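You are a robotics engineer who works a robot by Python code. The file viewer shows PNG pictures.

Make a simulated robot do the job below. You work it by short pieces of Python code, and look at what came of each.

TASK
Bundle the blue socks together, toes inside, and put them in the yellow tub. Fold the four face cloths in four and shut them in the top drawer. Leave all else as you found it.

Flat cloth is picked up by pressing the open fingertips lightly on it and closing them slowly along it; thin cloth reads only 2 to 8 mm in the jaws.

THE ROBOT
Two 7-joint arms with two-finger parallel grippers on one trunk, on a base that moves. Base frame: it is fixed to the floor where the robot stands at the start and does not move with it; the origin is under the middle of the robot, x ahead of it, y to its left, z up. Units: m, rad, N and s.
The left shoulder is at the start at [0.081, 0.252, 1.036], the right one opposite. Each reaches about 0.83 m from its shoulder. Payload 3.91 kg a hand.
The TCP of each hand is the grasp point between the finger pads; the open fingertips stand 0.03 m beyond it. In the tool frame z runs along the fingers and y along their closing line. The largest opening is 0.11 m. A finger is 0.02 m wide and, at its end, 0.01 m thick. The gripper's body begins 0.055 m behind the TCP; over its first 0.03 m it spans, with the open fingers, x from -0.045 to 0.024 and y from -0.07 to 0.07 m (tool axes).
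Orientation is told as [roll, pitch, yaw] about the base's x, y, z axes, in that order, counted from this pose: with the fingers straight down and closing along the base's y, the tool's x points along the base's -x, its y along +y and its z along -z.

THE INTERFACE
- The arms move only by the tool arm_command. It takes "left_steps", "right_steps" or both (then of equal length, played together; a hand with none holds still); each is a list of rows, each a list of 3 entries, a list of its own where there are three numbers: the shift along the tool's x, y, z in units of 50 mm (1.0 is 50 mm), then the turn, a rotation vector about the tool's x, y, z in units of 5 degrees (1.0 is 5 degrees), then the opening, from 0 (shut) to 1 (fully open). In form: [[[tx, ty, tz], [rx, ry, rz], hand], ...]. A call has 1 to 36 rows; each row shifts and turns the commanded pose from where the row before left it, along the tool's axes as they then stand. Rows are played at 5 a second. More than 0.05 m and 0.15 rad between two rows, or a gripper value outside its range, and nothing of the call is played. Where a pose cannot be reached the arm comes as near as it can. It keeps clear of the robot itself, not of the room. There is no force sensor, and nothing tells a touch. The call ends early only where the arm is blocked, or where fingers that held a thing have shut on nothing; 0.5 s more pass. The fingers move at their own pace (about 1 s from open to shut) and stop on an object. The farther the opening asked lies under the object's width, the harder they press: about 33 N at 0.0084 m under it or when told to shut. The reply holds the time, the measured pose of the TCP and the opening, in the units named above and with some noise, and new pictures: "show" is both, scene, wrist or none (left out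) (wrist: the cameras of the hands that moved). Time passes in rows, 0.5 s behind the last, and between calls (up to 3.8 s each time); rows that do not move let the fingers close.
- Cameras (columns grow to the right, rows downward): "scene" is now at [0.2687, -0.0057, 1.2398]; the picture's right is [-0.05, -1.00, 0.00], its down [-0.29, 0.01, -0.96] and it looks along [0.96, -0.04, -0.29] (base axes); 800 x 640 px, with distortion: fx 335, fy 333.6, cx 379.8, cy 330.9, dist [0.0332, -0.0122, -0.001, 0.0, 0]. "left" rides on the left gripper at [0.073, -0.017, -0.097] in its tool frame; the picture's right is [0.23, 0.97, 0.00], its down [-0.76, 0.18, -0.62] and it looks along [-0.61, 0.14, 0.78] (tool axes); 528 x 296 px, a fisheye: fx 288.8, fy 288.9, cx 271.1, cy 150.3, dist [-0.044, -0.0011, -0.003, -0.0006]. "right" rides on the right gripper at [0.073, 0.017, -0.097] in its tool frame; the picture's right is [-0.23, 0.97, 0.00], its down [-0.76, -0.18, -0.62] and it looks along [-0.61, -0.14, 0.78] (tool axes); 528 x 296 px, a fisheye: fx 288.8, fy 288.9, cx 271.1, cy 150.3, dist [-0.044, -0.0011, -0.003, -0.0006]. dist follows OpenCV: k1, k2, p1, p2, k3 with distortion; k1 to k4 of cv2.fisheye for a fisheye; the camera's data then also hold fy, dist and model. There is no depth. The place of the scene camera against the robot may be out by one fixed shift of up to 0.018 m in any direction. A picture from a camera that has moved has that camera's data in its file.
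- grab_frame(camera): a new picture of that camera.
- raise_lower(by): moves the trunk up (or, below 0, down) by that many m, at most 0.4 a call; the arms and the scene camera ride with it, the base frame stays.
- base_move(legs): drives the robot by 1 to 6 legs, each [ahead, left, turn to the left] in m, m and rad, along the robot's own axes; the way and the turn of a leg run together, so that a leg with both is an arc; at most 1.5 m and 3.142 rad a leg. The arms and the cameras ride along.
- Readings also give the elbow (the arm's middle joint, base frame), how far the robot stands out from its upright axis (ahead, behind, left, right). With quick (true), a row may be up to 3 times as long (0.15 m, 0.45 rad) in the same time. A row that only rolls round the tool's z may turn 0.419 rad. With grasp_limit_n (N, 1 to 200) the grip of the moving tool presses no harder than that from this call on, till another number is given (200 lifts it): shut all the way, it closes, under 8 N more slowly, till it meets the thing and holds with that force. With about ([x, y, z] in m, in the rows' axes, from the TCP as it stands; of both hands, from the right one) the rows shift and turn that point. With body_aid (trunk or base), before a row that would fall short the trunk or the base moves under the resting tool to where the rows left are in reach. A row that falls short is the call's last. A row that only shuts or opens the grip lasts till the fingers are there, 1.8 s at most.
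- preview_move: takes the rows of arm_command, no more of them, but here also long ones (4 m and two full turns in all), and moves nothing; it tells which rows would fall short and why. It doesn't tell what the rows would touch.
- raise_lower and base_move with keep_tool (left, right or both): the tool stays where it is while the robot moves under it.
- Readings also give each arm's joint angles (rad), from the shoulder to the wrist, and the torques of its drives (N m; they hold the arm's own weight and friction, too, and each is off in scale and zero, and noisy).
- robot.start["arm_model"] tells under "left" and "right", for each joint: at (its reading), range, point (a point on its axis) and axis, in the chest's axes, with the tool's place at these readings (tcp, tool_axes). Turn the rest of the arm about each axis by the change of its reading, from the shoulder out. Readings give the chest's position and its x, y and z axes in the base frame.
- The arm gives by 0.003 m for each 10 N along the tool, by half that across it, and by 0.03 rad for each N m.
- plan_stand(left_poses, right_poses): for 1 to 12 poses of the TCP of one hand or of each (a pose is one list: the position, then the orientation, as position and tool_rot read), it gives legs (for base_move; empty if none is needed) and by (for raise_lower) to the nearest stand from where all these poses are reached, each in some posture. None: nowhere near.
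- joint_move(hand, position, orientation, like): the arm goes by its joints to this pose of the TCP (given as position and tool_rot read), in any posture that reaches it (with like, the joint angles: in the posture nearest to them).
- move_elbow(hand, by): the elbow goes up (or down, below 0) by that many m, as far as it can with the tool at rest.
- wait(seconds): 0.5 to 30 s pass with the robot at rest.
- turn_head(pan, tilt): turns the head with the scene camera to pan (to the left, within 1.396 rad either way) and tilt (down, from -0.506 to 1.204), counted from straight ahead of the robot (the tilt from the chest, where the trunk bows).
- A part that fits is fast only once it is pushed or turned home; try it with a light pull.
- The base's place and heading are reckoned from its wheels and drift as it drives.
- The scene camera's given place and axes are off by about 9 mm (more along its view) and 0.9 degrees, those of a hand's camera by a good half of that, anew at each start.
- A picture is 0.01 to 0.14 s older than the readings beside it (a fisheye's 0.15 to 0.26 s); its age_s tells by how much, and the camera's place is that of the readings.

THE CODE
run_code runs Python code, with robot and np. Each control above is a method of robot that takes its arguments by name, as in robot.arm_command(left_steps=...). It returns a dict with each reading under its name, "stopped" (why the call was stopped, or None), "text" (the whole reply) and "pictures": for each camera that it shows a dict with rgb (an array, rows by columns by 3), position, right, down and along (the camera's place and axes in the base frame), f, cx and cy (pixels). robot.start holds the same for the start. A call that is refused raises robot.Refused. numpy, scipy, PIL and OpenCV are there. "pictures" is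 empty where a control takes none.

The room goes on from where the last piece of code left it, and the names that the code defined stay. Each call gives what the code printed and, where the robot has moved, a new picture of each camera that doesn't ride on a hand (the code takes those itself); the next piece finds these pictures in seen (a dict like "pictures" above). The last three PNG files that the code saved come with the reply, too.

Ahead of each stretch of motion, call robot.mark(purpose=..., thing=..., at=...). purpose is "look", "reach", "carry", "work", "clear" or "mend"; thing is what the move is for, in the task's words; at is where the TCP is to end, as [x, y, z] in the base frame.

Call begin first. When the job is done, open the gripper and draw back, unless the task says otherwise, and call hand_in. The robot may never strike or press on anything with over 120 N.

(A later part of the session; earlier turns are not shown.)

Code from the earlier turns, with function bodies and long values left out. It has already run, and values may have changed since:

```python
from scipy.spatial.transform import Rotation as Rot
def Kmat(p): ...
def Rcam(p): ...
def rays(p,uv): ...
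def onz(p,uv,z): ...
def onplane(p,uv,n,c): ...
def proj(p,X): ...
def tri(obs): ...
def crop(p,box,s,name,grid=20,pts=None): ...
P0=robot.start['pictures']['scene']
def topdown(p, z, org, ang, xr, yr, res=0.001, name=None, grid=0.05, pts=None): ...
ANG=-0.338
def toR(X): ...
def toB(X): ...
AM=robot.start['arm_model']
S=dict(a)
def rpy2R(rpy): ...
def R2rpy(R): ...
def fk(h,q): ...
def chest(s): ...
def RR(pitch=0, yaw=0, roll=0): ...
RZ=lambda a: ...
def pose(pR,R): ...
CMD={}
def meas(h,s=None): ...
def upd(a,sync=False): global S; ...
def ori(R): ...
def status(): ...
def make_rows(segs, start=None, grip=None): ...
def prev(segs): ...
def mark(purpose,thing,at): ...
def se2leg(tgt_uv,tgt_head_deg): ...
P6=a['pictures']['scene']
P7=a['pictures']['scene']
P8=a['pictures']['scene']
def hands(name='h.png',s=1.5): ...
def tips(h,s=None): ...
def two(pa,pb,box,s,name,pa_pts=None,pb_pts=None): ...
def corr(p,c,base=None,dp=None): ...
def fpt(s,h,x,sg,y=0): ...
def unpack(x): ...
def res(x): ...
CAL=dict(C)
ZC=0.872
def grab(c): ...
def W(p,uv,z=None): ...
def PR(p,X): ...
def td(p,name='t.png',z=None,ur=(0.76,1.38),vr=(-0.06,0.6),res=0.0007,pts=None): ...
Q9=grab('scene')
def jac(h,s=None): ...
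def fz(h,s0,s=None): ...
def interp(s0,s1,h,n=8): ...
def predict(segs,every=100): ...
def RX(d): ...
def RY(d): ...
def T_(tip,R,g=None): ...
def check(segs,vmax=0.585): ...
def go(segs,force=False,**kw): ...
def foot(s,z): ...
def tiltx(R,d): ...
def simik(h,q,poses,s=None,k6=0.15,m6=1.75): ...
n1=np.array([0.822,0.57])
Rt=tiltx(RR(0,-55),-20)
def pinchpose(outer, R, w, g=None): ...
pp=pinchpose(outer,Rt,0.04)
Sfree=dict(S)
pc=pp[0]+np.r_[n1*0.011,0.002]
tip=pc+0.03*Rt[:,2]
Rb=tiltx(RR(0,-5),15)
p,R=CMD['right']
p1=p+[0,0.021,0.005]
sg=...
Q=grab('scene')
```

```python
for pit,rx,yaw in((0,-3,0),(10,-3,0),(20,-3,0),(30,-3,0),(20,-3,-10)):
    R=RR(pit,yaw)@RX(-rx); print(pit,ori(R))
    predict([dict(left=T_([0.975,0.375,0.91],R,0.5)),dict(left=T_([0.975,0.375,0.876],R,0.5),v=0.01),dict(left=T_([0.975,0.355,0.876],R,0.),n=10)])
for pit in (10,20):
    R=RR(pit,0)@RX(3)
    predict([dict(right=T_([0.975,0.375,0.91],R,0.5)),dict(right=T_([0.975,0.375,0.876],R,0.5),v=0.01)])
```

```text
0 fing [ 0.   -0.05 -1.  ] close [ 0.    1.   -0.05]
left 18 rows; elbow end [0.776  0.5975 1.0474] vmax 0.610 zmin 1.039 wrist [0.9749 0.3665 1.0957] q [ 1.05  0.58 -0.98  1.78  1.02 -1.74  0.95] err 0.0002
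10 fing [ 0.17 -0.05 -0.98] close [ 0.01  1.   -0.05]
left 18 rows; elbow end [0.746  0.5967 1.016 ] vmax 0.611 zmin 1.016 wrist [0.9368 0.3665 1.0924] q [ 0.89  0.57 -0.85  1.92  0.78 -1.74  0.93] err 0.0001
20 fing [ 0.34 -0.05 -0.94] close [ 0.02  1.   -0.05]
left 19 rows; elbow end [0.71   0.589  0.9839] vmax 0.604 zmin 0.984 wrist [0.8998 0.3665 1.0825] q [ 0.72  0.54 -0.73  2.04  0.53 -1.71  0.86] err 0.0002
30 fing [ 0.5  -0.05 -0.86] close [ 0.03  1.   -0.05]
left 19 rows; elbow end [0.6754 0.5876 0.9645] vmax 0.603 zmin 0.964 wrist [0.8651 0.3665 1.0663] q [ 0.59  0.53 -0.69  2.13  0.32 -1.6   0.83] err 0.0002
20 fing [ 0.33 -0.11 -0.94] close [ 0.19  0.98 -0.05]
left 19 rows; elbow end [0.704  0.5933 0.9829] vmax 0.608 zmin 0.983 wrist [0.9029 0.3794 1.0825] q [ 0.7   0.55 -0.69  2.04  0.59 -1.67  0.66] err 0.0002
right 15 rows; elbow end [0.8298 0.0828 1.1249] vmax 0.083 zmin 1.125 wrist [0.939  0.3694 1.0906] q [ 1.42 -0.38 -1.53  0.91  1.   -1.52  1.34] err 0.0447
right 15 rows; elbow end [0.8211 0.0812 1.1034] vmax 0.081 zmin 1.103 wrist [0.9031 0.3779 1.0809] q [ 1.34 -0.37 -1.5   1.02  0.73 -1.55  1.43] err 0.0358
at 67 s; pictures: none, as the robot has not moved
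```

```python
crop(Q,(170,490,300,580),8,'a.png',grid=10)
def fake(u,v,hd,cz=1.24,cx=0.007,bow=0.235):
    th=np.radians(hd)+ANG; Rc=RZ(th)@RY(np.degrees(bow))
    return {'chest position':toB([u,v,0])+RZ(th)@[cx,-0.002,cz],'chest axes':Rc.T}
def whatif(st,segs,pre=None,verbose=True,q0=None,start=None):
    b=S['robot x, y, heading']; b0=np.r_[toR(b[:2]),np.degrees(b[2]-ANG)]; start=start or CMD
    rows,traj=make_rows(segs,start=start); res_={}
    for h in traj:
        q=np.array(S[h+'_joint angles']) if q0 is None else q0[h]
        if q0 is None:
            for f in np.linspace(0,1,7)[1:]:
                q=simik(h,q,[start[h]],fake(*(b0+(np.array(st[:3])-b0)*f),*st[3:]))[-1][0]
        o=simik(h,q,traj[h][1:],fake(*st)); E=np.array([x[1][3] for x in o]); res_[h]=o
        if verbose: print(st,h,'elb',np.round(E[-1],3),'vmax %.3f zmin %.3f'%(E[:,1].max(),E[:,2].min()),'wr',np.round(o[-1][1][5],3),'q',np.round(o[-1][0],2),'err %.3f/%.3f'%(max(x[2] for x in o),o[-1][2]))
    return res_
for st in((0.526,0.185,0),(0.526,0.185,12),(0.526,0.17,15),(0.48,0.17,10)):
  for pit in(-15,0,15):
    R=RR(pit,0)@RX(3)
    whatif(st,[dict(left=T_([0.975,0.375,0.91],R,0.5)),dict(left=T_([0.975,0.375,0.876],R,0.5),v=0.01)])
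```

```text
(0.526, 0.185, 0) left elb [0.806 0.597 1.089] vmax 0.597 zmin 1.072 wr [1.032 0.387 1.088] q [ 1.24  0.59 -1.17  1.53  1.34 -1.74  0.87] err 0.000/0.000
(0.526, 0.185, 0) left elb [0.768 0.611 1.051] vmax 0.611 zmin 1.044 wr [0.975 0.387 1.096] q [ 1.04  0.63 -0.96  1.79  1.03 -1.73  0.92] err 0.000/0.000
(0.526, 0.185, 0) left elb [0.728 0.619 1.018] vmax 0.619 zmin 1.018 wr [0.918 0.387 1.088] q [ 0.84  0.65 -0.83  2.    0.73 -1.66  0.92] err 0.000/0.000
(0.526, 0.185, 12) left elb [0.776 0.559 1.093] vmax 0.559 zmin 1.077 wr [1.032 0.387 1.088] q [ 1.33  0.28 -1.23  1.25  1.28 -1.77  0.71] err 0.000/0.000
(0.526, 0.185, 12) left elb [0.736 0.576 1.046] vmax 0.576 zmin 1.034 wr [0.975 0.387 1.096] q [ 1.13  0.35 -1.02  1.56  0.96 -1.76  0.76] err 0.000/0.000
(0.526, 0.185, 12) left elb [0.692 0.579 1.003] vmax 0.580 zmin 1.003 wr [0.918 0.387 1.088] q [ 0.93  0.38 -0.89  1.8   0.65 -1.69  0.74] err 0.000/0.000
(0.526, 0.17, 15) left elb [0.767 0.544 1.103] vmax 0.545 zmin 1.084 wr [1.032 0.387 1.088] q [ 1.37  0.23 -1.28  1.18  1.31 -1.75  0.65] err 0.000/0.000
(0.526, 0.17, 15) left elb [0.723 0.558 1.045] vmax 0.558 zmin 1.034 wr [0.975 0.387 1.096] q [ 1.13  0.3  -1.    1.5   0.93 -1.76  0.68] err 0.000/0.000
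(0.526, 0.17, 15) left elb [0.678 0.559 1.   ] vmax 0.560 zmin 1.000 wr [0.918 0.387 1.088] q [ 0.93  0.33 -0.86  1.75  0.64 -1.69  0.66] err 0.000/0.000
(0.48, 0.17, 10) left elb [0.754 0.521 1.107] vmax 0.523 zmin 1.101 wr [1.032 0.387 1.088] q [ 1.37  0.23 -1.2   1.01  1.26 -1.75  0.56] err 0.000/0.000
(0.48, 0.17, 10) left elb [0.711 0.538 1.045] vmax 0.538 zmin 1.038 wr [0.975 0.387 1.096] q [ 1.12  0.29 -0.89  1.38  0.87 -1.77  0.6 ] err 0.000/0.000
(0.48, 0.17, 10) left elb [0.667 0.543 1.001] vmax 0.544 zmin 1.001 wr [0.918 0.387 1.088] q [ 0.93  0.32 -0.75  1.64  0.6  -1.69  0.59] err 0.000/0.000
at 67 s; pictures: a.png
```

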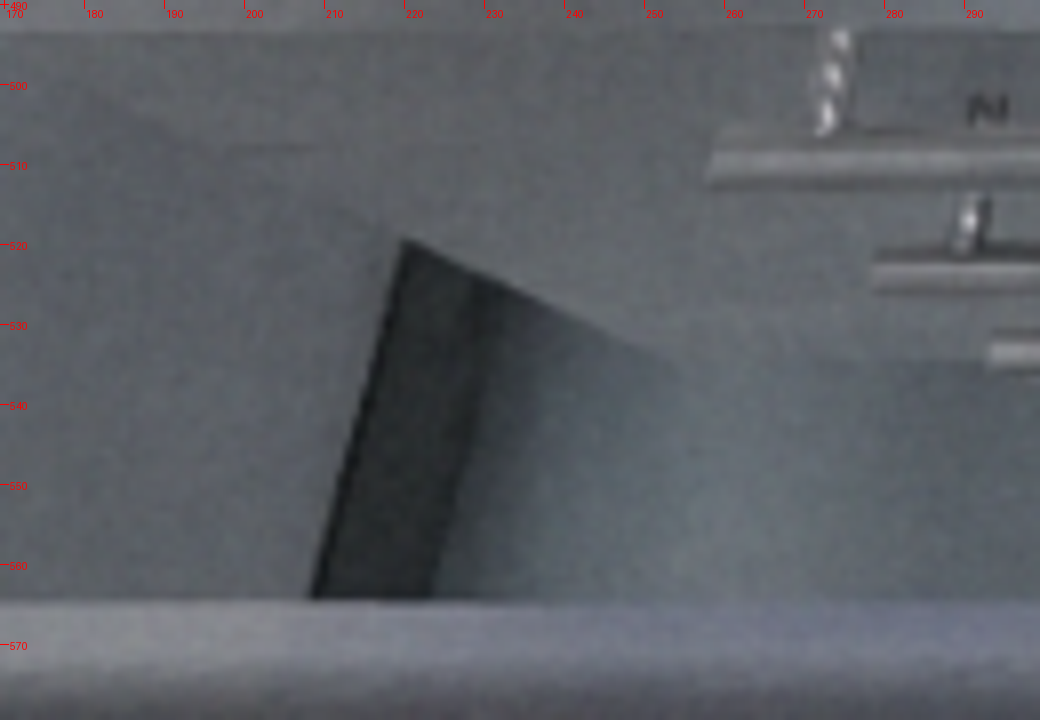

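```python
print('skirting',W(Q,[(231.5,527),(224,560)],0),W(Q,[(219,521),(209,560)],0.1))
crop(Q,(0,0,440,150),3.2,'a.png'); crop(Q,(400,0,720,150),3.2,'b.png')
crop(corr(P0,CAL['scene']),(280,180,620,270),4,'c.png')
```

```text
skirting [[0.8541 0.6993 0.    ]
 [0.7591 0.6968 0.    ]] [[0.8578 0.7065 0.1   ]
 [0.7528 0.7046 0.1   ]]
at 67 s; pictures: a.png, b.png, c.png
```

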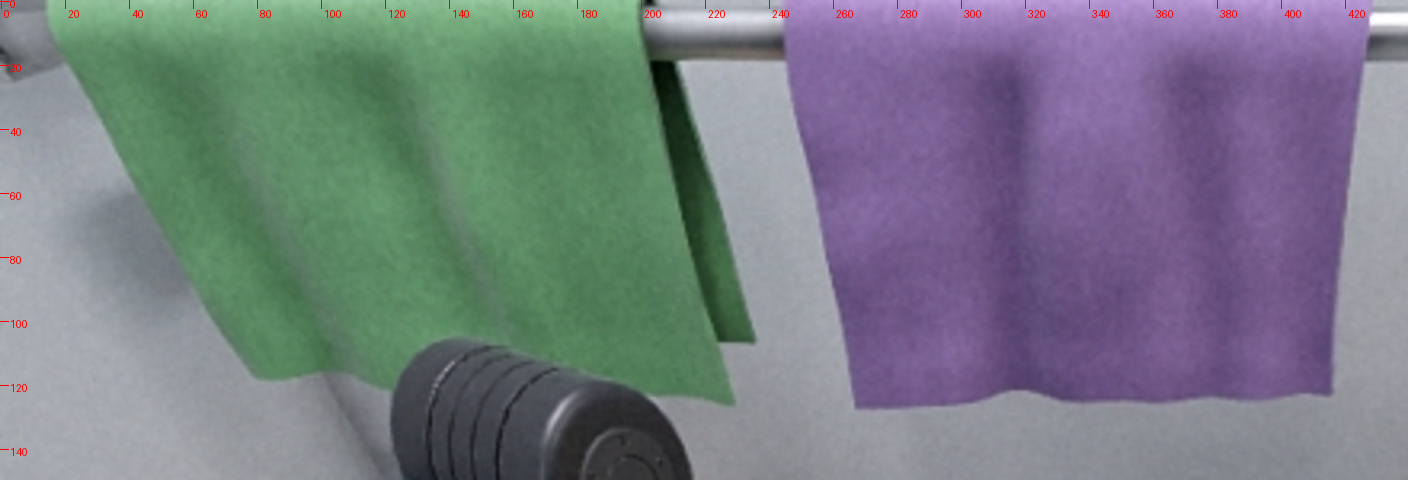

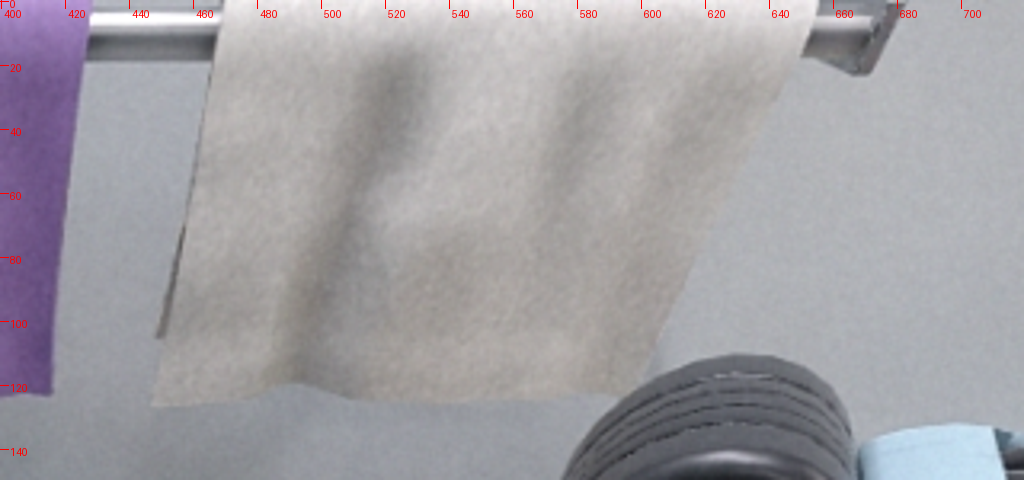

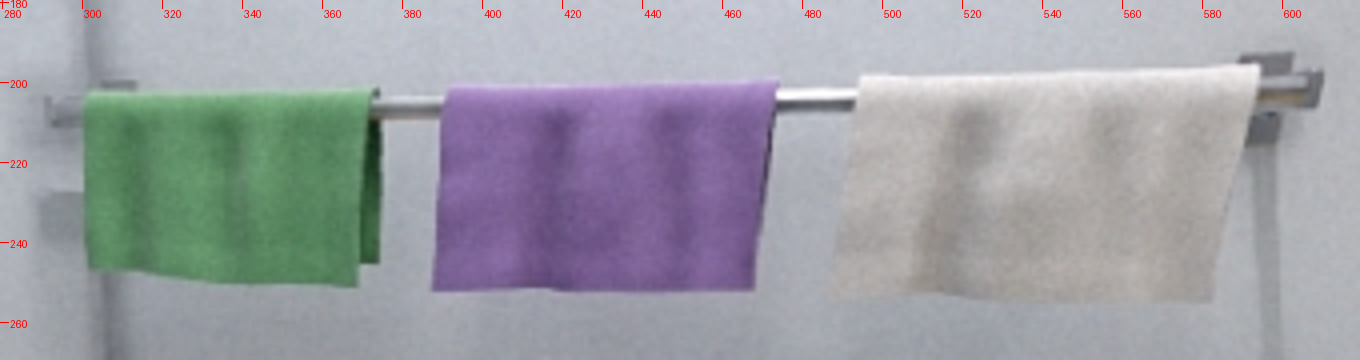

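```python
cs=lambda p: corr(p,CAL['scene'])
Q0,Q6,Q7,Q8=cs(P0),cs(P6),cs(P7),cs(P8)
H={'grBL':[(Q0,(301.5,246.5)),(Q,(79,118)),(Q6,(312,20))],'grBR':[(Q0,(369,251)),(Q,(229.5,126)),(Q6,(389,28))],'grBRback':[(Q0,(374.5,245)),(Q,(236,106.5))],
'puBL':[(Q0,(387.5,252)),(Q,(267,127)),(Q7,(284,60))],'puBR':[(Q0,(468,252)),(Q,(416,123)),(Q7,(391,58)),(Q8,(389,106))],
'whBL':[(Q0,(486.5,253)),(Q,(447,126.5)),(Q7,(415,56))],'whBR':[(Q0,(582.5,254.5)),(Q9,(597,123)),(Q7,(520,60))],
'rail@gr':[(Q0,(372,206)),(Q,(201,11))],'rail@pu':[(Q0,(390,206)),(Q,(244,11))],'rail@pu2':[(Q0,(473,204.5)),(Q,(427,11))],'rail@wh':[(Q0,(493.5,204)),(Q,(467.5,11))]}
for k,v in H.items():
    X,e=tri(v); print(k,toR(X),e)
def ikall(h,p,R,st,n=40,seed=0):
    rng=np.array(AM[h]['range']); rs=np.random.RandomState(seed); out=[]
    for i in range(n):
        q=rng[:,0]+(rng[:,1]-rng[:,0])*(0.15+0.7*rs.rand(7))
        o=simik(h,q,[(p,R)]*4,fake(*st))[-1]
        if o[2]<0.002:
            pf,Rf,_,_=fk(h,o[0]); Rc=RZ(-ANG)@np.array(fake(*st)['chest axes']).T
            if Rot.from_matrix((Rc@Rf).T@R).magnitude()<0.02: out.append(o)
    return out
```

```text
grBL [1.2297 0.6264 1.1553] [0.003, 0.0015, 0.0036]
grBR [1.2266 0.4061 1.1498] [0.0004, 0.0008, 0.0005]
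grBRback [1.2555 0.3984 1.1653] [0.0005, 0.0005]
puBL [1.2256 0.3485 1.1484] [0.0014, 0.0011, 0.0023]
puBR [1.2338 0.1245 1.1519] [0.0021, 0.0017, 0.0031, 0.0012]
whBL [1.2276 0.077  1.1521] [0.0019, 0.0036, 0.0055]
whBR [ 1.2349 -0.1467  1.149 ] [0.0024, 0.0019, 0.004]
rail@gr [1.2371 0.3992 1.2728] [0.0007, 0.0007]
rail@pu [1.2401 0.3475 1.2725] [0.0006, 0.0006]
rail@pu2 [1.2371 0.1236 1.2728] [0.0007, 0.0007]
rail@wh [1.2383 0.0737 1.2728] [0.0002, 0.0002]
at 67 s; pictures: none, as the robot has not moved
```

```python
def show_ik(nm,h,tip,R,st):
    p=np.array(tip)-0.03*R[:,2]; o=ikall(h,p,R,st,n=10)
    if not o: print(nm,h,st,'none'); return
    o.sort(key=lambda x:x[1][3][2]); x=o[0]; y=o[-1]
    print(nm,h,st,len(o),'low elb',np.round(x[1][3],2),np.round(x[0],2),'| high',np.round(y[1][3],2),np.round(y[0],2))
for roll in(90,-90):
    print('roll',roll,ori(RR(125,0,roll)),'cam side',np.round(RR(125,0,roll)[:,0],2))
    for st in((0.526,0.185,0),):
        show_ik('pu','left',[1.255,0.325,1.168],RR(125,0,roll),st); show_ik('pu','right',[1.255,0.148,1.168],RR(125,10,roll),st)
        show_ik('fold','left',[0.97,0.29,0.88],RR(35,0,roll),st); show_ik('fold','right',[0.97,0.11,0.88],RR(35,0,roll),st)
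```

```text
roll 90 fing [0.82 0.   0.57] close [ 0.57  0.   -0.82] cam side [ 0. -1. -0.]
pu left (0.526, 0.185, 0) 7 low elb [0.78 0.41 0.99] [ 0.91 -0.05 -0.29  1.16 -2.42 -0.44 -2.28] | high [0.83 0.51 1.06] [ 1.18  0.29 -1.04  1.16 -1.49 -0.88 -2.56]
pu right (0.526, 0.185, 0) 8 low elb [0.79 0.01 1.01] [ 0.96 -0.22 -0.27  1.01  0.35  0.45 -1.97] | high [ 0.84 -0.08  1.06] [ 1.23  0.11 -1.1   1.01 -1.6  -0.83  0.72]
fold left (0.526, 0.185, 0) 3 low elb [0.6  0.39 0.91] [ 0.29 -0.09 -0.42  2.11 -0.29 -1.61  1.88] | high [0.88 0.5  1.28] [ 2.03  0.25 -2.43  2.11 -2.5   1.08  0.71]
fold right (0.526, 0.185, 0) 7 low elb [ 0.6  -0.01  0.91] [ 0.3  -0.14 -0.49  2.05 -0.36 -1.61 -1.21] | high [ 0.84 -0.19  1.12] [ 1.46  0.46 -1.78  2.05  0.51 -1.48  0.17]
roll -90 fing [0.82 0.   0.57] close [-0.57  0.    0.82] cam side [ 0.  1. -0.]
pu left (0.526, 0.185, 0) 8 low elb [0.77 0.38 0.99] [ 0.89 -0.16 -0.11  1.16  0.32  0.39 -2.03] | high [0.85 0.52 1.12] [ 1.44  0.36 -1.55  1.16 -1.12 -1.16  0.67]
pu right (0.526, 0.185, 0) 6 low elb [ 0.81 -0.03  1.02] [ 1.03 -0.07 -0.58  1.01 -2.22 -0.56 -2.27] | high [ 0.84 -0.07  1.06] [ 1.2   0.09 -1.03  1.01 -1.66 -0.79 -2.42]
fold left (0.526, 0.185, 0) 7 low elb [0.6  0.41 0.91] [ 0.31 -0.04 -0.46  2.11 -0.26 -1.63 -1.21] | high [0.79 0.59 1.06] [ 1.15  0.58 -1.44  2.11  0.37 -1.56 -0.12]
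fold right (0.526, 0.185, 0) 5 low elb [ 0.6  -0.    0.91] [ 0.29 -0.16 -0.48  2.05 -0.37 -1.6   1.9 ] | high [ 0.88 -0.08  1.3 ] [ 2.06  0.11 -2.44  2.05 -2.42  1.05  0.78]
at 67 s; pictures: none, as the robot has not moved
```

```python
Rc_=RR(-12,0)@RX(4); print(ori(Rc_))
w=0.062
outer=np.array([0.974,0.412,ZC+0.0015]); tipc=outer-Rc_[:,1]*w/2; print(tipc)
mark('reach','cuffs of the blue socks',tipc+[0,0,0.03])
sg=[dict(left=T_(tipc+[0.01,-0.003,0.04],Rc_,w/0.11)),dict(left=T_(tipc+[0,0,0.009],Rc_),v=0.016)]
predict(sg)
assert check(sg,0.6); go(sg,force=True); Sfree=dict(S); status()
go([dict(left=T_(tipc,Rc_),v=0.005)],force=True); print(fz('left',Sfree),meas('left')[0]-CMD['left'][0])
La,Ra=hands()
```

```text
fing [-0.21 -0.07 -0.98] close [-0.01  1.   -0.07]
[0.9744 0.3811 0.8756]
left 7 rows; elbow end [0.7946 0.6065 1.0816] vmax 0.607 zmin 1.067 wrist [1.0199 0.3964 1.0994] q [ 1.19  0.62 -1.08  1.6   1.29 -1.76  0.87] err 0.0002
CHECK left elbow vmax 0.607 zmin 1.067 err 0.0002
Traceback (most recent call last):
  File "code40", line 8, in <module>
    assert check(sg,0.6); go(sg,force=True); Sfree=dict(S); status()
           ~~~~~^^^^^^^^
AssertionError
at 67 s; pictures: none, as the robot has not moved
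```

```python
Rc_=RR(-14,0)@RX(2); w=0.05
outer=np.array([0.974,0.397,ZC+0.0035]); tipc=outer-Rc_[:,1]*w/2; print(tipc)
mark('reach','cuffs of the blue socks',tipc+[0,0,0.03])
sg=[dict(left=T_(tipc+[0.01,-0.003,0.04],Rc_,w/0.11)),dict(left=T_(tipc+[0,0,0.009],Rc_),v=0.016)]
predict(sg)
assert check(sg,0.6); go(sg,force=True); Sfree=dict(S); status()
go([dict(left=T_(tipc,Rc_),v=0.005)],force=True); print(fz('left',Sfree),meas('left')[0]-CMD['left'][0])
La,Ra=hands()
```

```text
[0.9742 0.372  0.8763]
left 7 rows; elbow end [0.8072 0.5959 1.0908] vmax 0.596 zmin 1.069 wrist [1.0272 0.3797 1.0988] q [ 1.25  0.58 -1.16  1.56  1.33 -1.77  0.9 ] err 0.0002
t 68.7 base [0.5258 0.1851] head -0.1 chest [0.5335 0.1834 1.2396] bow 0.24 out [0.56, 0.28, 0.48, 0.54] trunk [-0.488, 0.027]
left [0.9816 0.3735 0.9138] fing [-0.24 -0.03 -0.97] close [-0.    1.   -0.03] w 0.049 elb [0.796  0.5809 1.059 ] q [ 1.13  0.52 -0.96  1.56  1.19 -1.89  0.85] cmd-meas [-0.0001 -0.0005  0.0006]
right [ 0.9608 -0.02    1.0307] fing [-0. -0. -1.] close [ 0.17  0.99 -0.  ] w 0.088 elb [ 0.8057 -0.287   1.2158] q [ 1.72  0.8  -1.51  1.94  1.52 -1.6   1.31] cmd-meas [-0.0008  0.     -0.0007]
4.041488614825428 [0.0006 0.0004 0.0016]
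at 69 s; pictures: scene, h.png
```

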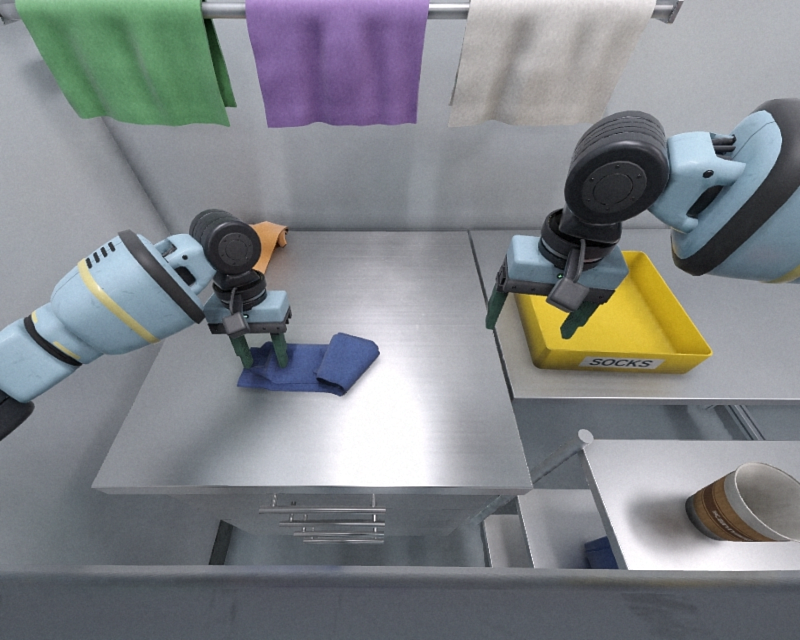

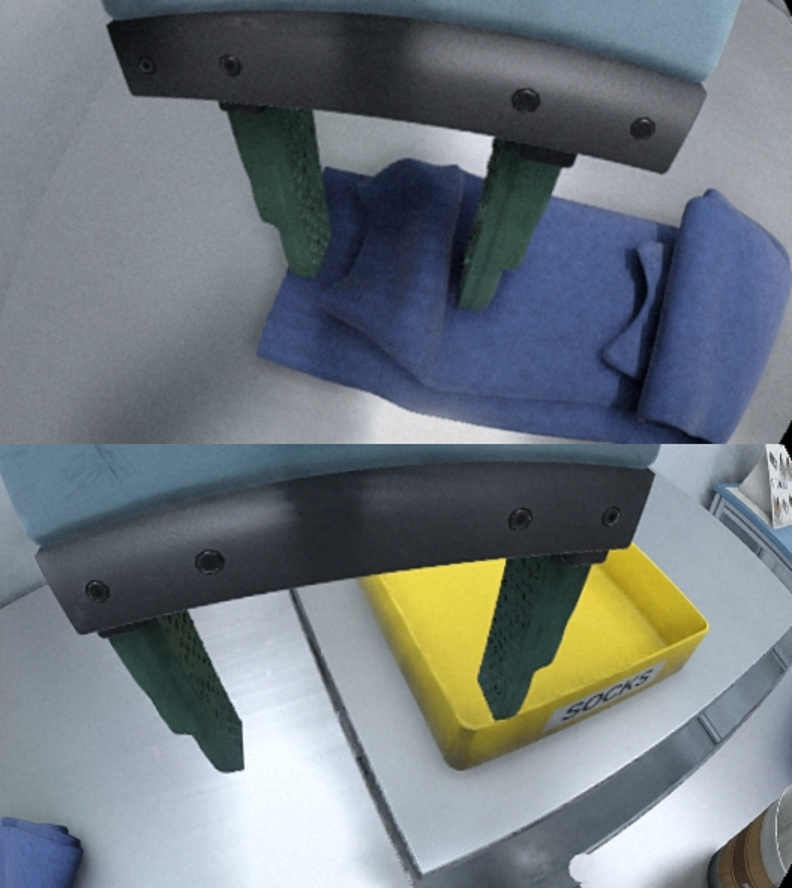

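```python
go([dict(left=T_(tipc+[0,0,-0.0012],Rc_)),dict(left=T_(tipc+[0,-0.021,-0.0005],Rc_,0),n=7),dict(n=3)],force=True); print(S['left_gripper_width'])
mark('work','wrap the cuffs over the blue socks',[0.982,0.235,0.93])
Re=RR(0,0)@RX(-28); print(ori(Re))
sg=[dict(left=T_([0.976,0.325,0.912],RR(-6)@RX(-8)),v=0.014)]
go(sg,force=True); status(); La,Ra=hands()
```

```text
0.007
fing [ 0.    0.47 -0.88] close [0.   0.88 0.47]
t 72.9 base [0.5257 0.1851] head -0.1 chest [0.5335 0.1832 1.2396] bow 0.24 out [0.53, 0.28, 0.45, 0.54] trunk [-0.488, 0.027]
left [0.9798 0.3213 0.9407] fing [-0.11  0.14 -0.98] close [0.01 0.99 0.14] w 0.0067 elb [0.8384 0.5576 1.1131] q [ 1.38  0.46 -1.31  1.64  1.23 -1.83  1.11] cmd-meas [-0.0007 -0.0005  0.0008]
right [ 0.9608 -0.0201  1.0302] fing [-0. -0. -1.] close [ 0.17  0.99 -0.  ] w 0.088 elb [ 0.8069 -0.2866  1.215 ] q [ 1.72  0.8  -1.51  1.94  1.52 -1.6   1.31] cmd-meas [-0.0008  0.0001 -0.0002]
at 73 s; pictures: scene, h.png
```

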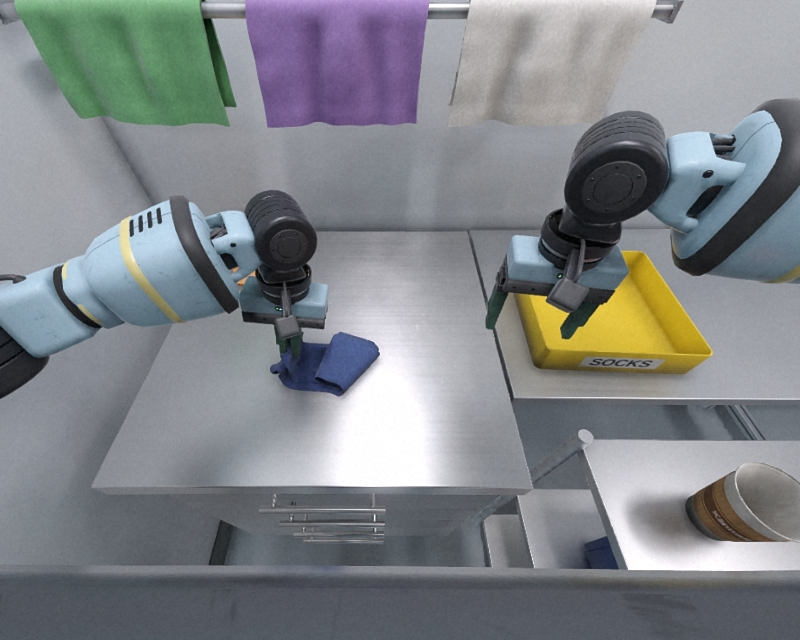

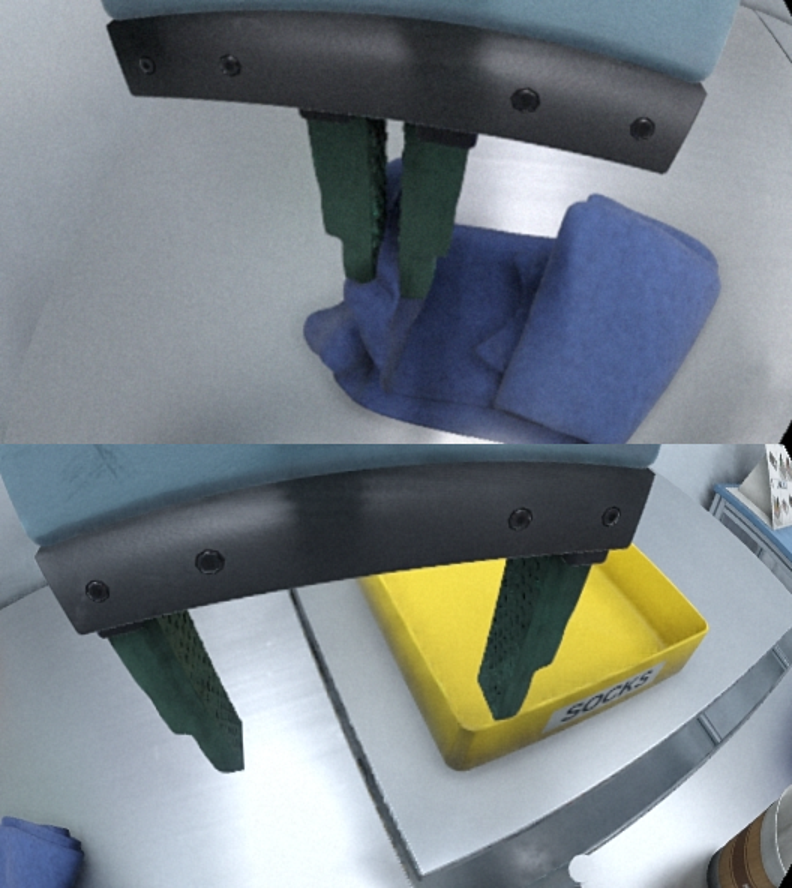

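```python
sg=[dict(left=T_([0.98,0.283,0.924],RR(0)@RX(-18)),v=0.014),dict(left=T_([0.982,0.245,0.912],Re),v=0.012),dict(left=T_([0.983,0.237,0.903],Re),v=0.008)]
predict(sg); go(sg); La,Ra=hands('a.png')
p,R=CMD['left']
mark('clear','blue socks',[1.08,0.36,1.03])
p1=p+[0,-0.024,0.006]
sg=[dict(left=(p1,None,0.3),n=4),dict(left=(p1+[0,-0.006,0.045],),v=0.025),dict(left=([1.10,0.35,1.03],RR(15),0.4))]
predict(sg); go(sg); status()
Q=grab('scene'); td(Q,ur=(0.85,1.1),vr=(0.1,0.48),res=0.0004,z=ZC+0.015)
```

```text
left 10 rows; elbow end [0.8819 0.4124 1.1832] vmax 0.546 zmin 1.123 wrist [0.9829 0.1337 1.0972] q [ 1.67  0.02 -1.82  1.32  1.38 -1.77  1.33] err 0.0000
left 12 rows; elbow end [0.8517 0.5836 1.2453] vmax 0.584 zmin 1.179 wrist [1.0508 0.35   1.2135] q [ 1.86  0.55 -1.71  1.52  1.4  -1.32  1.  ] err 0.0001
t 78.6 base [0.5257 0.185 ] head -0.1 chest [0.5335 0.1827 1.2396] bow 0.24 out [0.6, 0.28, 0.47, 0.54] trunk [-0.488, 0.027]
left [1.1014 0.3497 1.0298] fing [ 0.26 -0.   -0.97] close [ 0.  1. -0.] w 0.0445 elb [0.8518 0.5833 1.2401] q [ 1.84  0.55 -1.68  1.51  1.38 -1.33  1.  ] cmd-meas [-0.0014  0.0003  0.0002]
right [ 0.9608 -0.0204  1.0304] fing [-0. -0. -1.] close [ 0.17  0.99 -0.  ] w 0.088 elb [ 0.8069 -0.2866  1.215 ] q [ 1.72  0.8  -1.51  1.94  1.52 -1.6   1.31] cmd-meas [-0.0008  0.0004 -0.0004]
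at 79 s; pictures: scene, a.png, t.png
```

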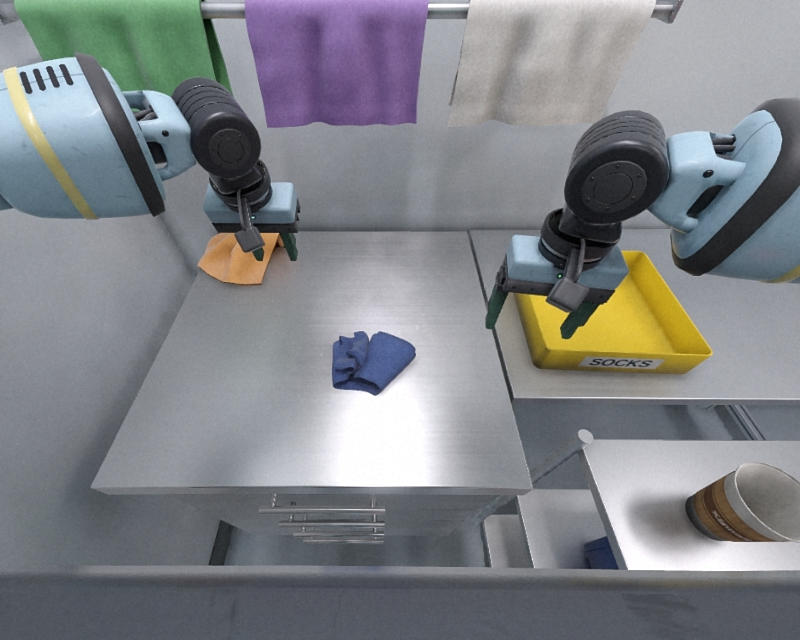

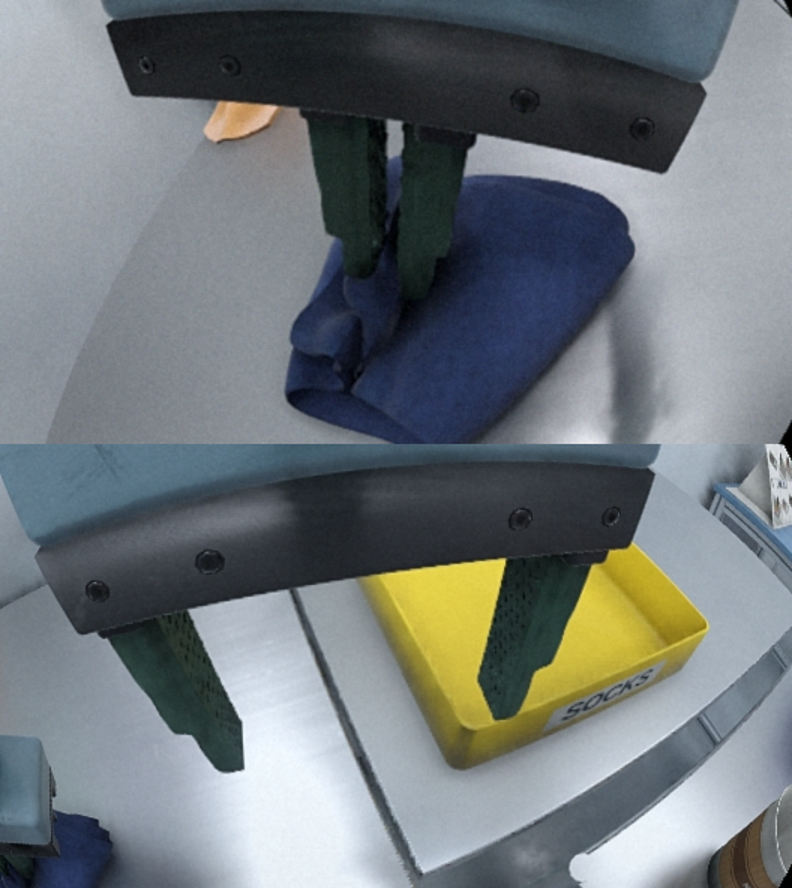

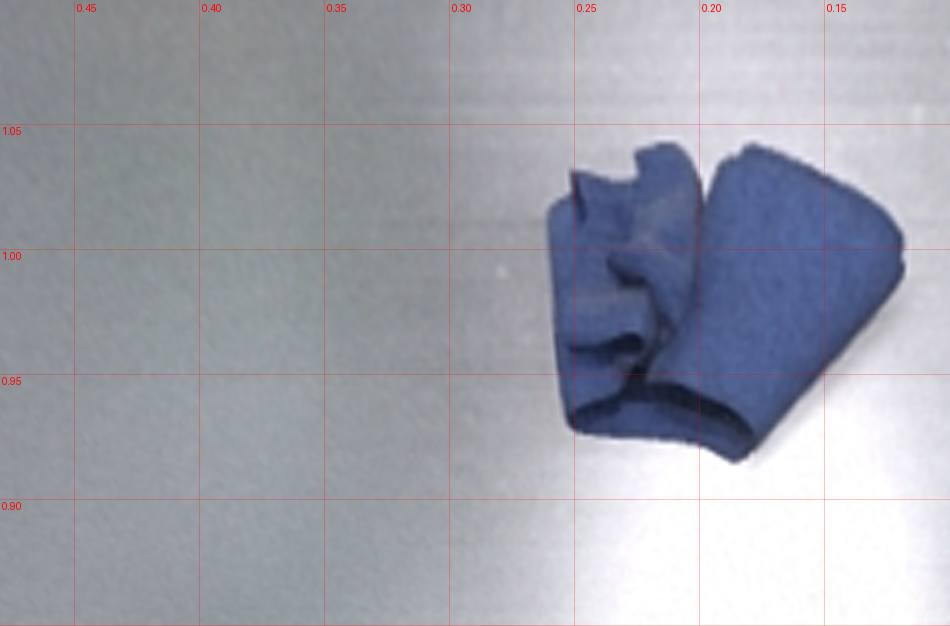

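```python
yaw=-28; n2=np.array([-np.sin(np.radians(yaw)),np.cos(np.radians(yaw))])
Rt=tiltx(RR(0,yaw),-25); print(ori(Rt))
cr=np.array([0.966,0.1465])
outer=np.r_[cr-n2*0.008,ZC+0.004-0.0015]
pp=pinchpose(outer,Rt,0.046); print(outer,outer+Rt[:,1]*0.046)
mark('mend','roll of the blue socks',pp[0])
sg=[dict(right=(pp[0]+[0,-0.008,0.045],Rt,pp[2])),dict(right=(pp[0]+[0,0,0.008],),v=0.015)]
predict(sg); go(sg); Sfree=dict(S)
go([dict(right=pp,v=0.005)]); print(fz('right',Sfree),meas('right')[0]-pp[0])
La,Ra=hands()
```

```text
fing [ 0.2   0.37 -0.91] close [0.43 0.8  0.42]
[0.9622 0.1394 0.8745] [0.9818 0.1762 0.8939]
right 8 rows; elbow end [ 0.8313 -0.2157  1.121 ] vmax -0.216 zmin 1.121 wrist [0.9283 0.0758 1.0916] q [ 1.42  0.55 -1.54  1.88  1.08 -1.09  1.86] err 0.0000
3.7505576850162066 [ 0.0006 -0.0004  0.0022]
at 81 s; pictures: scene, h.png
```

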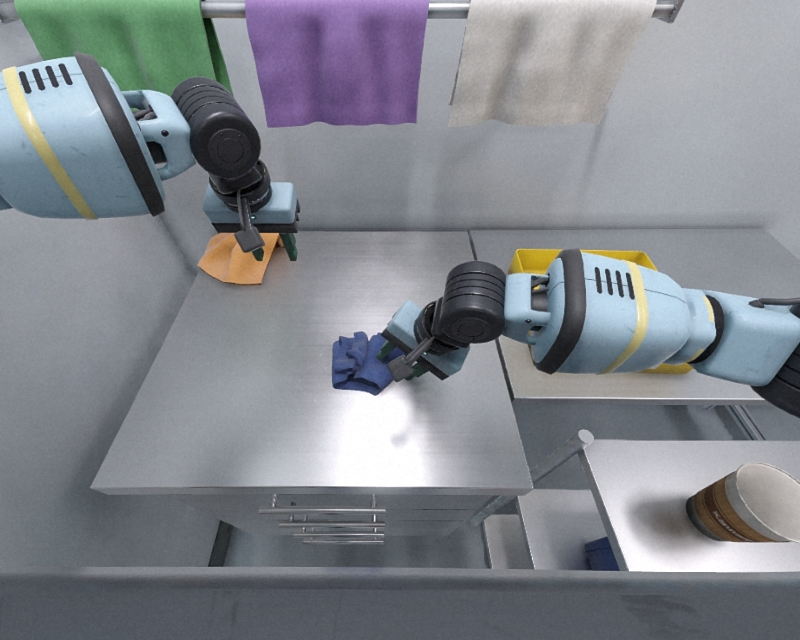

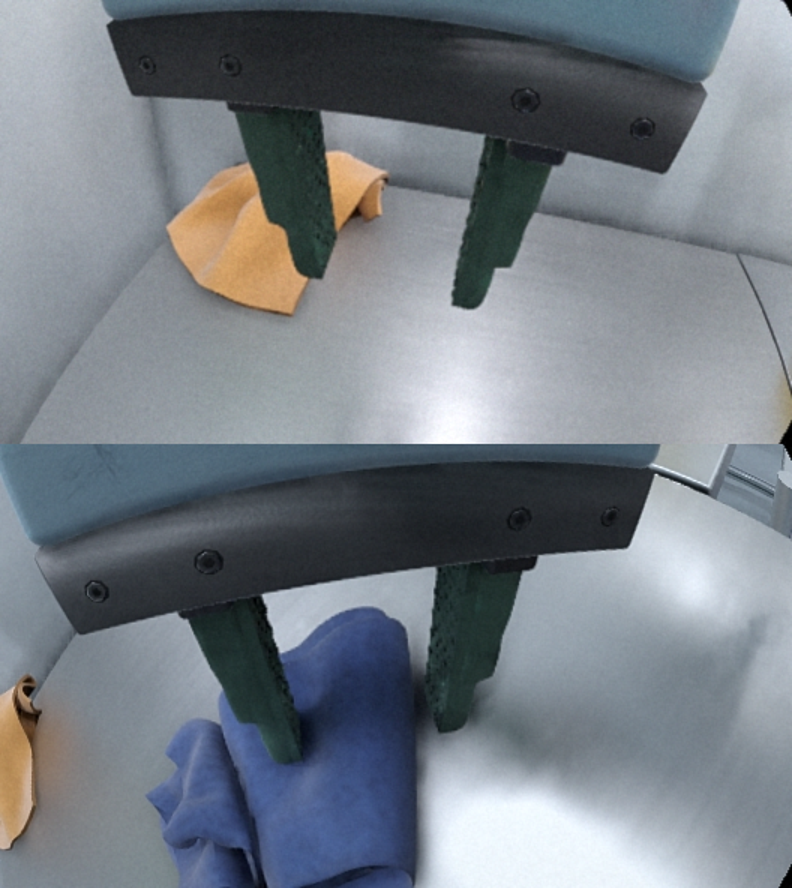

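```python
pc=pp[0]+np.r_[n2*0.008,-0.001]
go([dict(right=(pc,None,0),n=7),dict(n=3)]); print(S['right_gripper_width'],fz('right',Sfree),meas('right')[0]-pc)
tip=pc+0.03*Rt[:,2]; print(tip)
mark('carry','blue socks',[1.09,-0.17,0.95])
go([dict(right=T_(tip+[0.003,0.015,0.05],tiltx(RR(0,-24),-12)),v=0.015),dict(right=T_([0.99,0.15,1.05],RR(0,-20)),v=0.03)]); status()
La,Ra=hands(); Q=grab('scene'); crop(Q,(330,240,500,420),5,'a.png')
```

```text
0.0088 2.803201527194536 [ 0.001  -0.0009  0.0013]
[0.9758 0.1649 0.8832]
t 85.7 base [0.5258 0.1851] head -0.1 chest [0.5337 0.1833 1.2395] bow 0.24 out [0.6, 0.28, 0.47, 0.38] trunk [-0.488, 0.027]
left [1.1011 0.3509 1.0293] fing [ 0.26  0.   -0.97] close [-0.  1. -0.] w 0.0445 elb [0.8519 0.5835 1.2401] q [ 1.84  0.55 -1.68  1.51  1.38 -1.33  1.  ] cmd-meas [-0.0011 -0.0009  0.0007]
right [0.9903 0.1502 1.0803] fing [-0.   -0.01 -1.  ] close [ 0.34  0.94 -0.01] w 0.0085 elb [ 0.8813 -0.1345  1.231 ] q [ 1.78  0.29 -1.44  1.59  1.55 -1.71  1.65] cmd-meas [-0.0003 -0.0002 -0.0003]
at 87 s; pictures: scene, h.png, a.png
```

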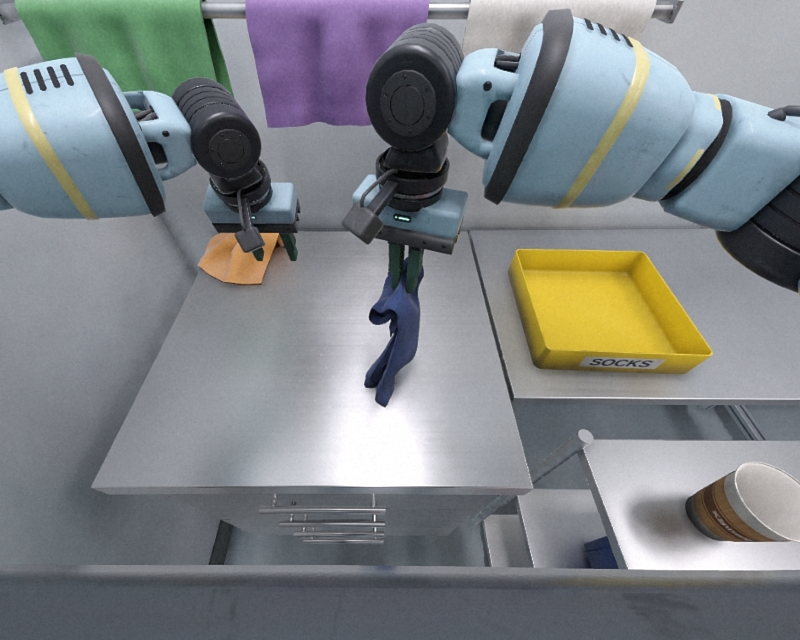

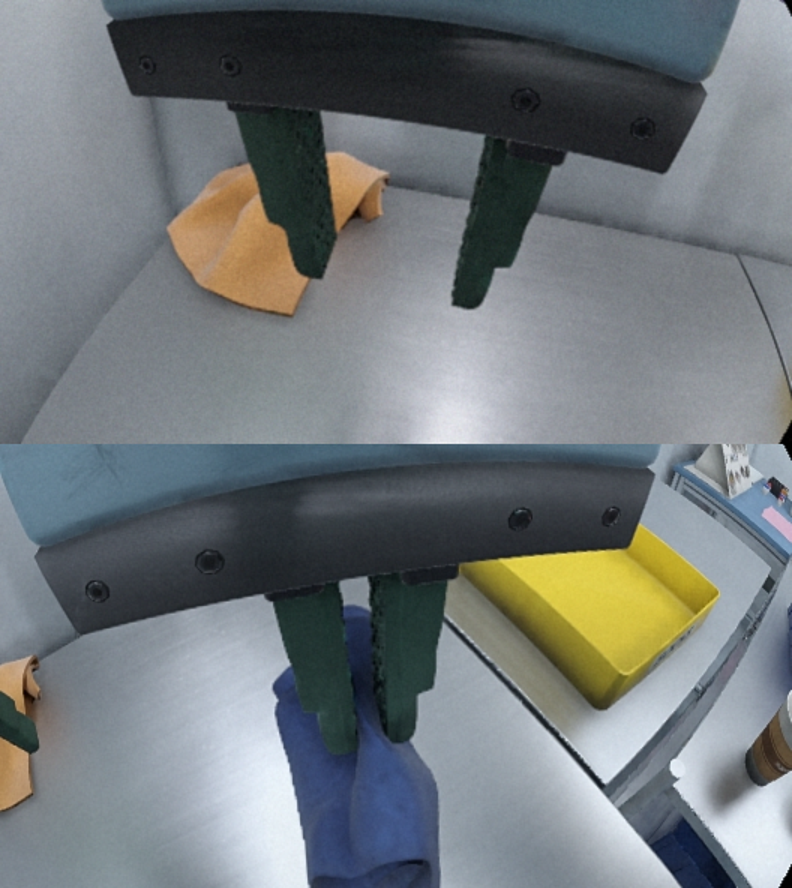

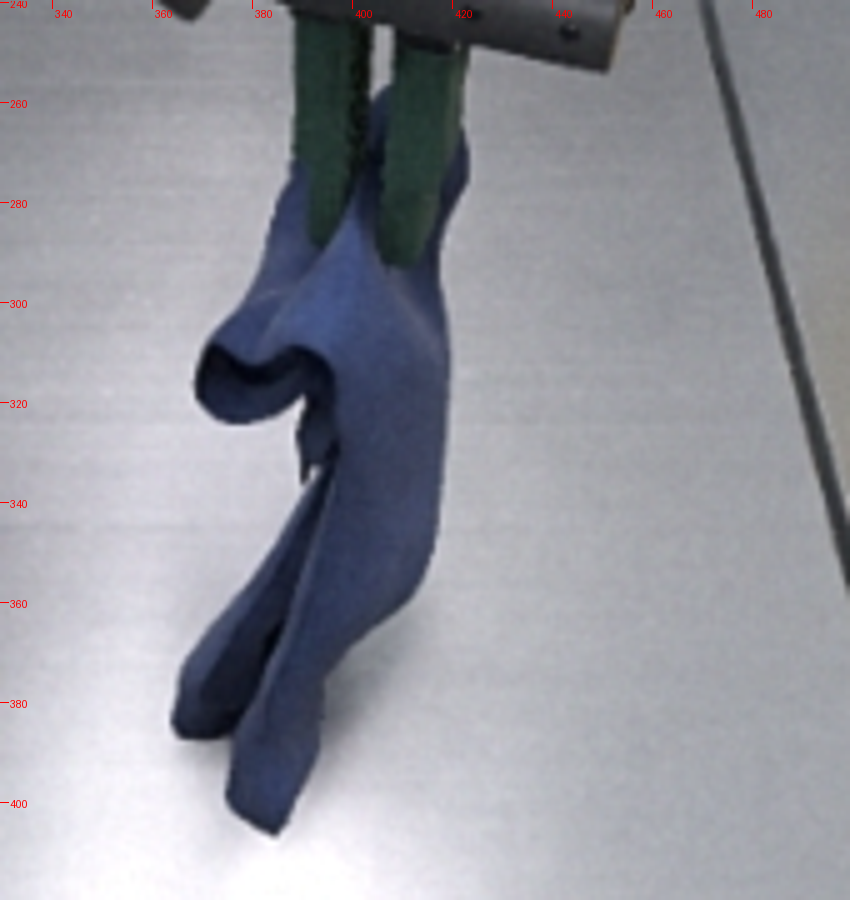

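```python
Rk=RR(8,-10); n3=np.array([0.17,0.985,0])
A=np.array([1.09,-0.185,0.876])
sg=[dict(right=T_([1.02,0.08,1.118],Rk)),dict(right=T_(A+[0,0,0.235],Rk)),dict(right=T_(A+[0,0,0.17],Rk),v=0.025),dict(right=T_(A-n3*0.055+[0,0,0.088],RR(0,-10)),v=0.015)]
predict(sg); go(sg); status()
La,Ra=hands(); Q=grab('scene'); crop(Q,(490,200,720,390),4,'a.png')
```

```text
right 20 rows; elbow end [ 0.7811 -0.3112  1.2031] vmax -0.154 zmin 1.203 wrist [ 1.0806 -0.2391  1.184 ] q [ 1.66  0.9  -1.48  1.24  1.49 -1.52  0.51] err 0.0000
t 91.0 base [0.5258 0.1851] head -0.1 chest [0.5339 0.183  1.239 ] bow 0.24 out [0.6, 0.28, 0.47, 0.56] trunk [-0.488, 0.027]
left [1.1012 0.3506 1.0294] fing [ 0.26  0.   -0.97] close [-0.  1. -0.] w 0.0445 elb [0.8513 0.5844 1.2401] q [ 1.84  0.55 -1.68  1.52  1.38 -1.33  1.  ] cmd-meas [-0.0012 -0.0006  0.0006]
right [ 1.0815 -0.2392  0.9947] fing [ 0. -0. -1.] close [ 0.17  0.99 -0.  ] w 0.0085 elb [ 0.7815 -0.3115  1.2021] q [ 1.66  0.9  -1.47  1.24  1.48 -1.52  0.51] cmd-meas [-0.0009  0.     -0.0007]
at 91 s; pictures: scene, h.png, a.png
```

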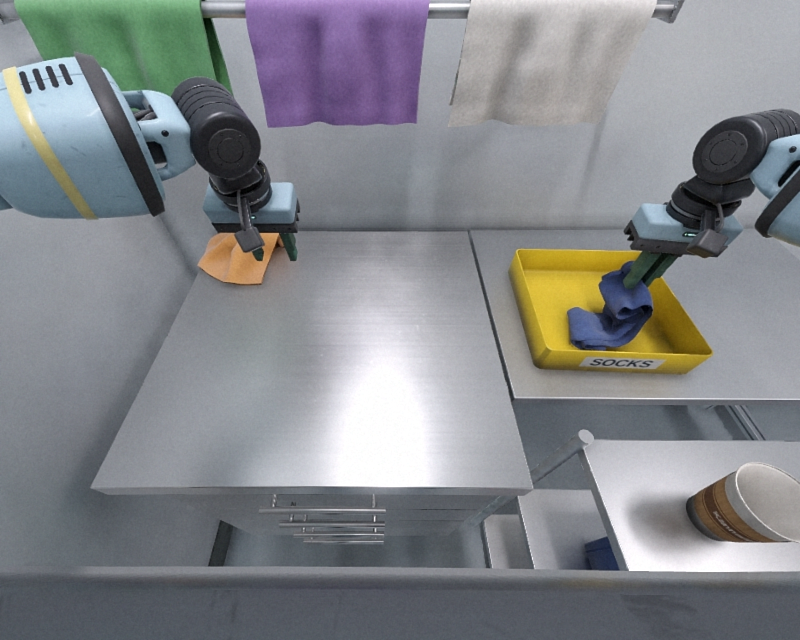

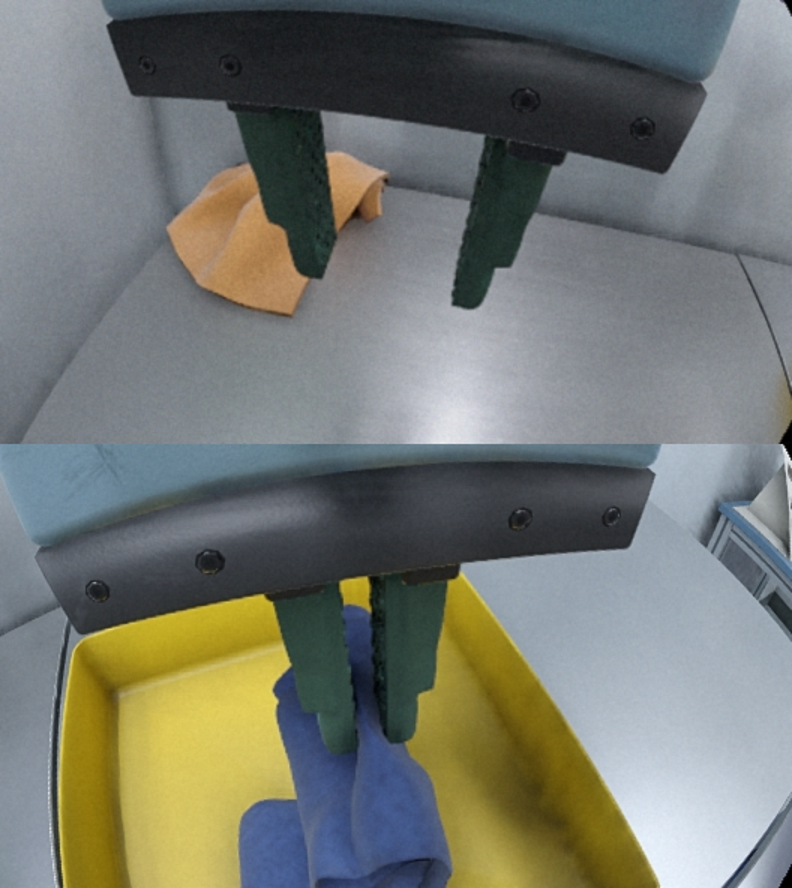

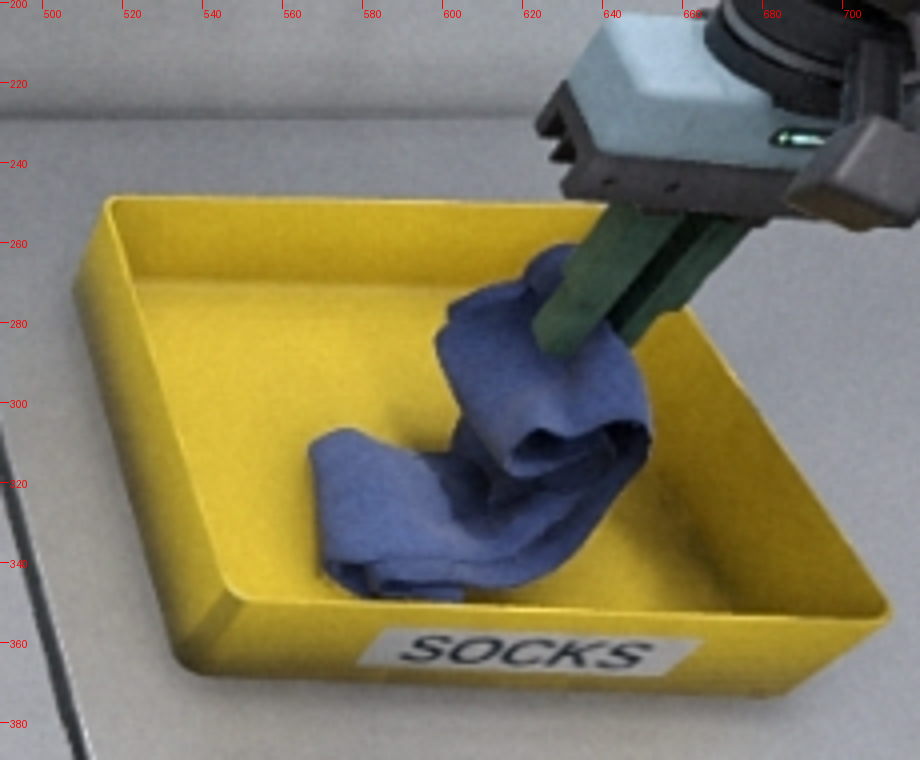

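```python
print(W(Q,[(567,313),(571,338),(578,307),(620,345),(590,348)],0.89))
print(W(Ra,[(368,52),(368,10),(335,58)],0.89))
```

```text
[[ 1.0845 -0.1647  0.89  ]
 [ 1.0268 -0.1525  0.89  ]
 [ 1.0995 -0.1898  0.89  ]
 [ 1.0124 -0.2294  0.89  ]
 [ 1.0058 -0.1769  0.89  ]]
[[ 1.1    -0.1736  0.89  ]
 [ 1.0674 -0.1643  0.89  ]
 [ 1.0965 -0.2     0.89  ]]
at 91 s; pictures: none, as the robot has not moved
```

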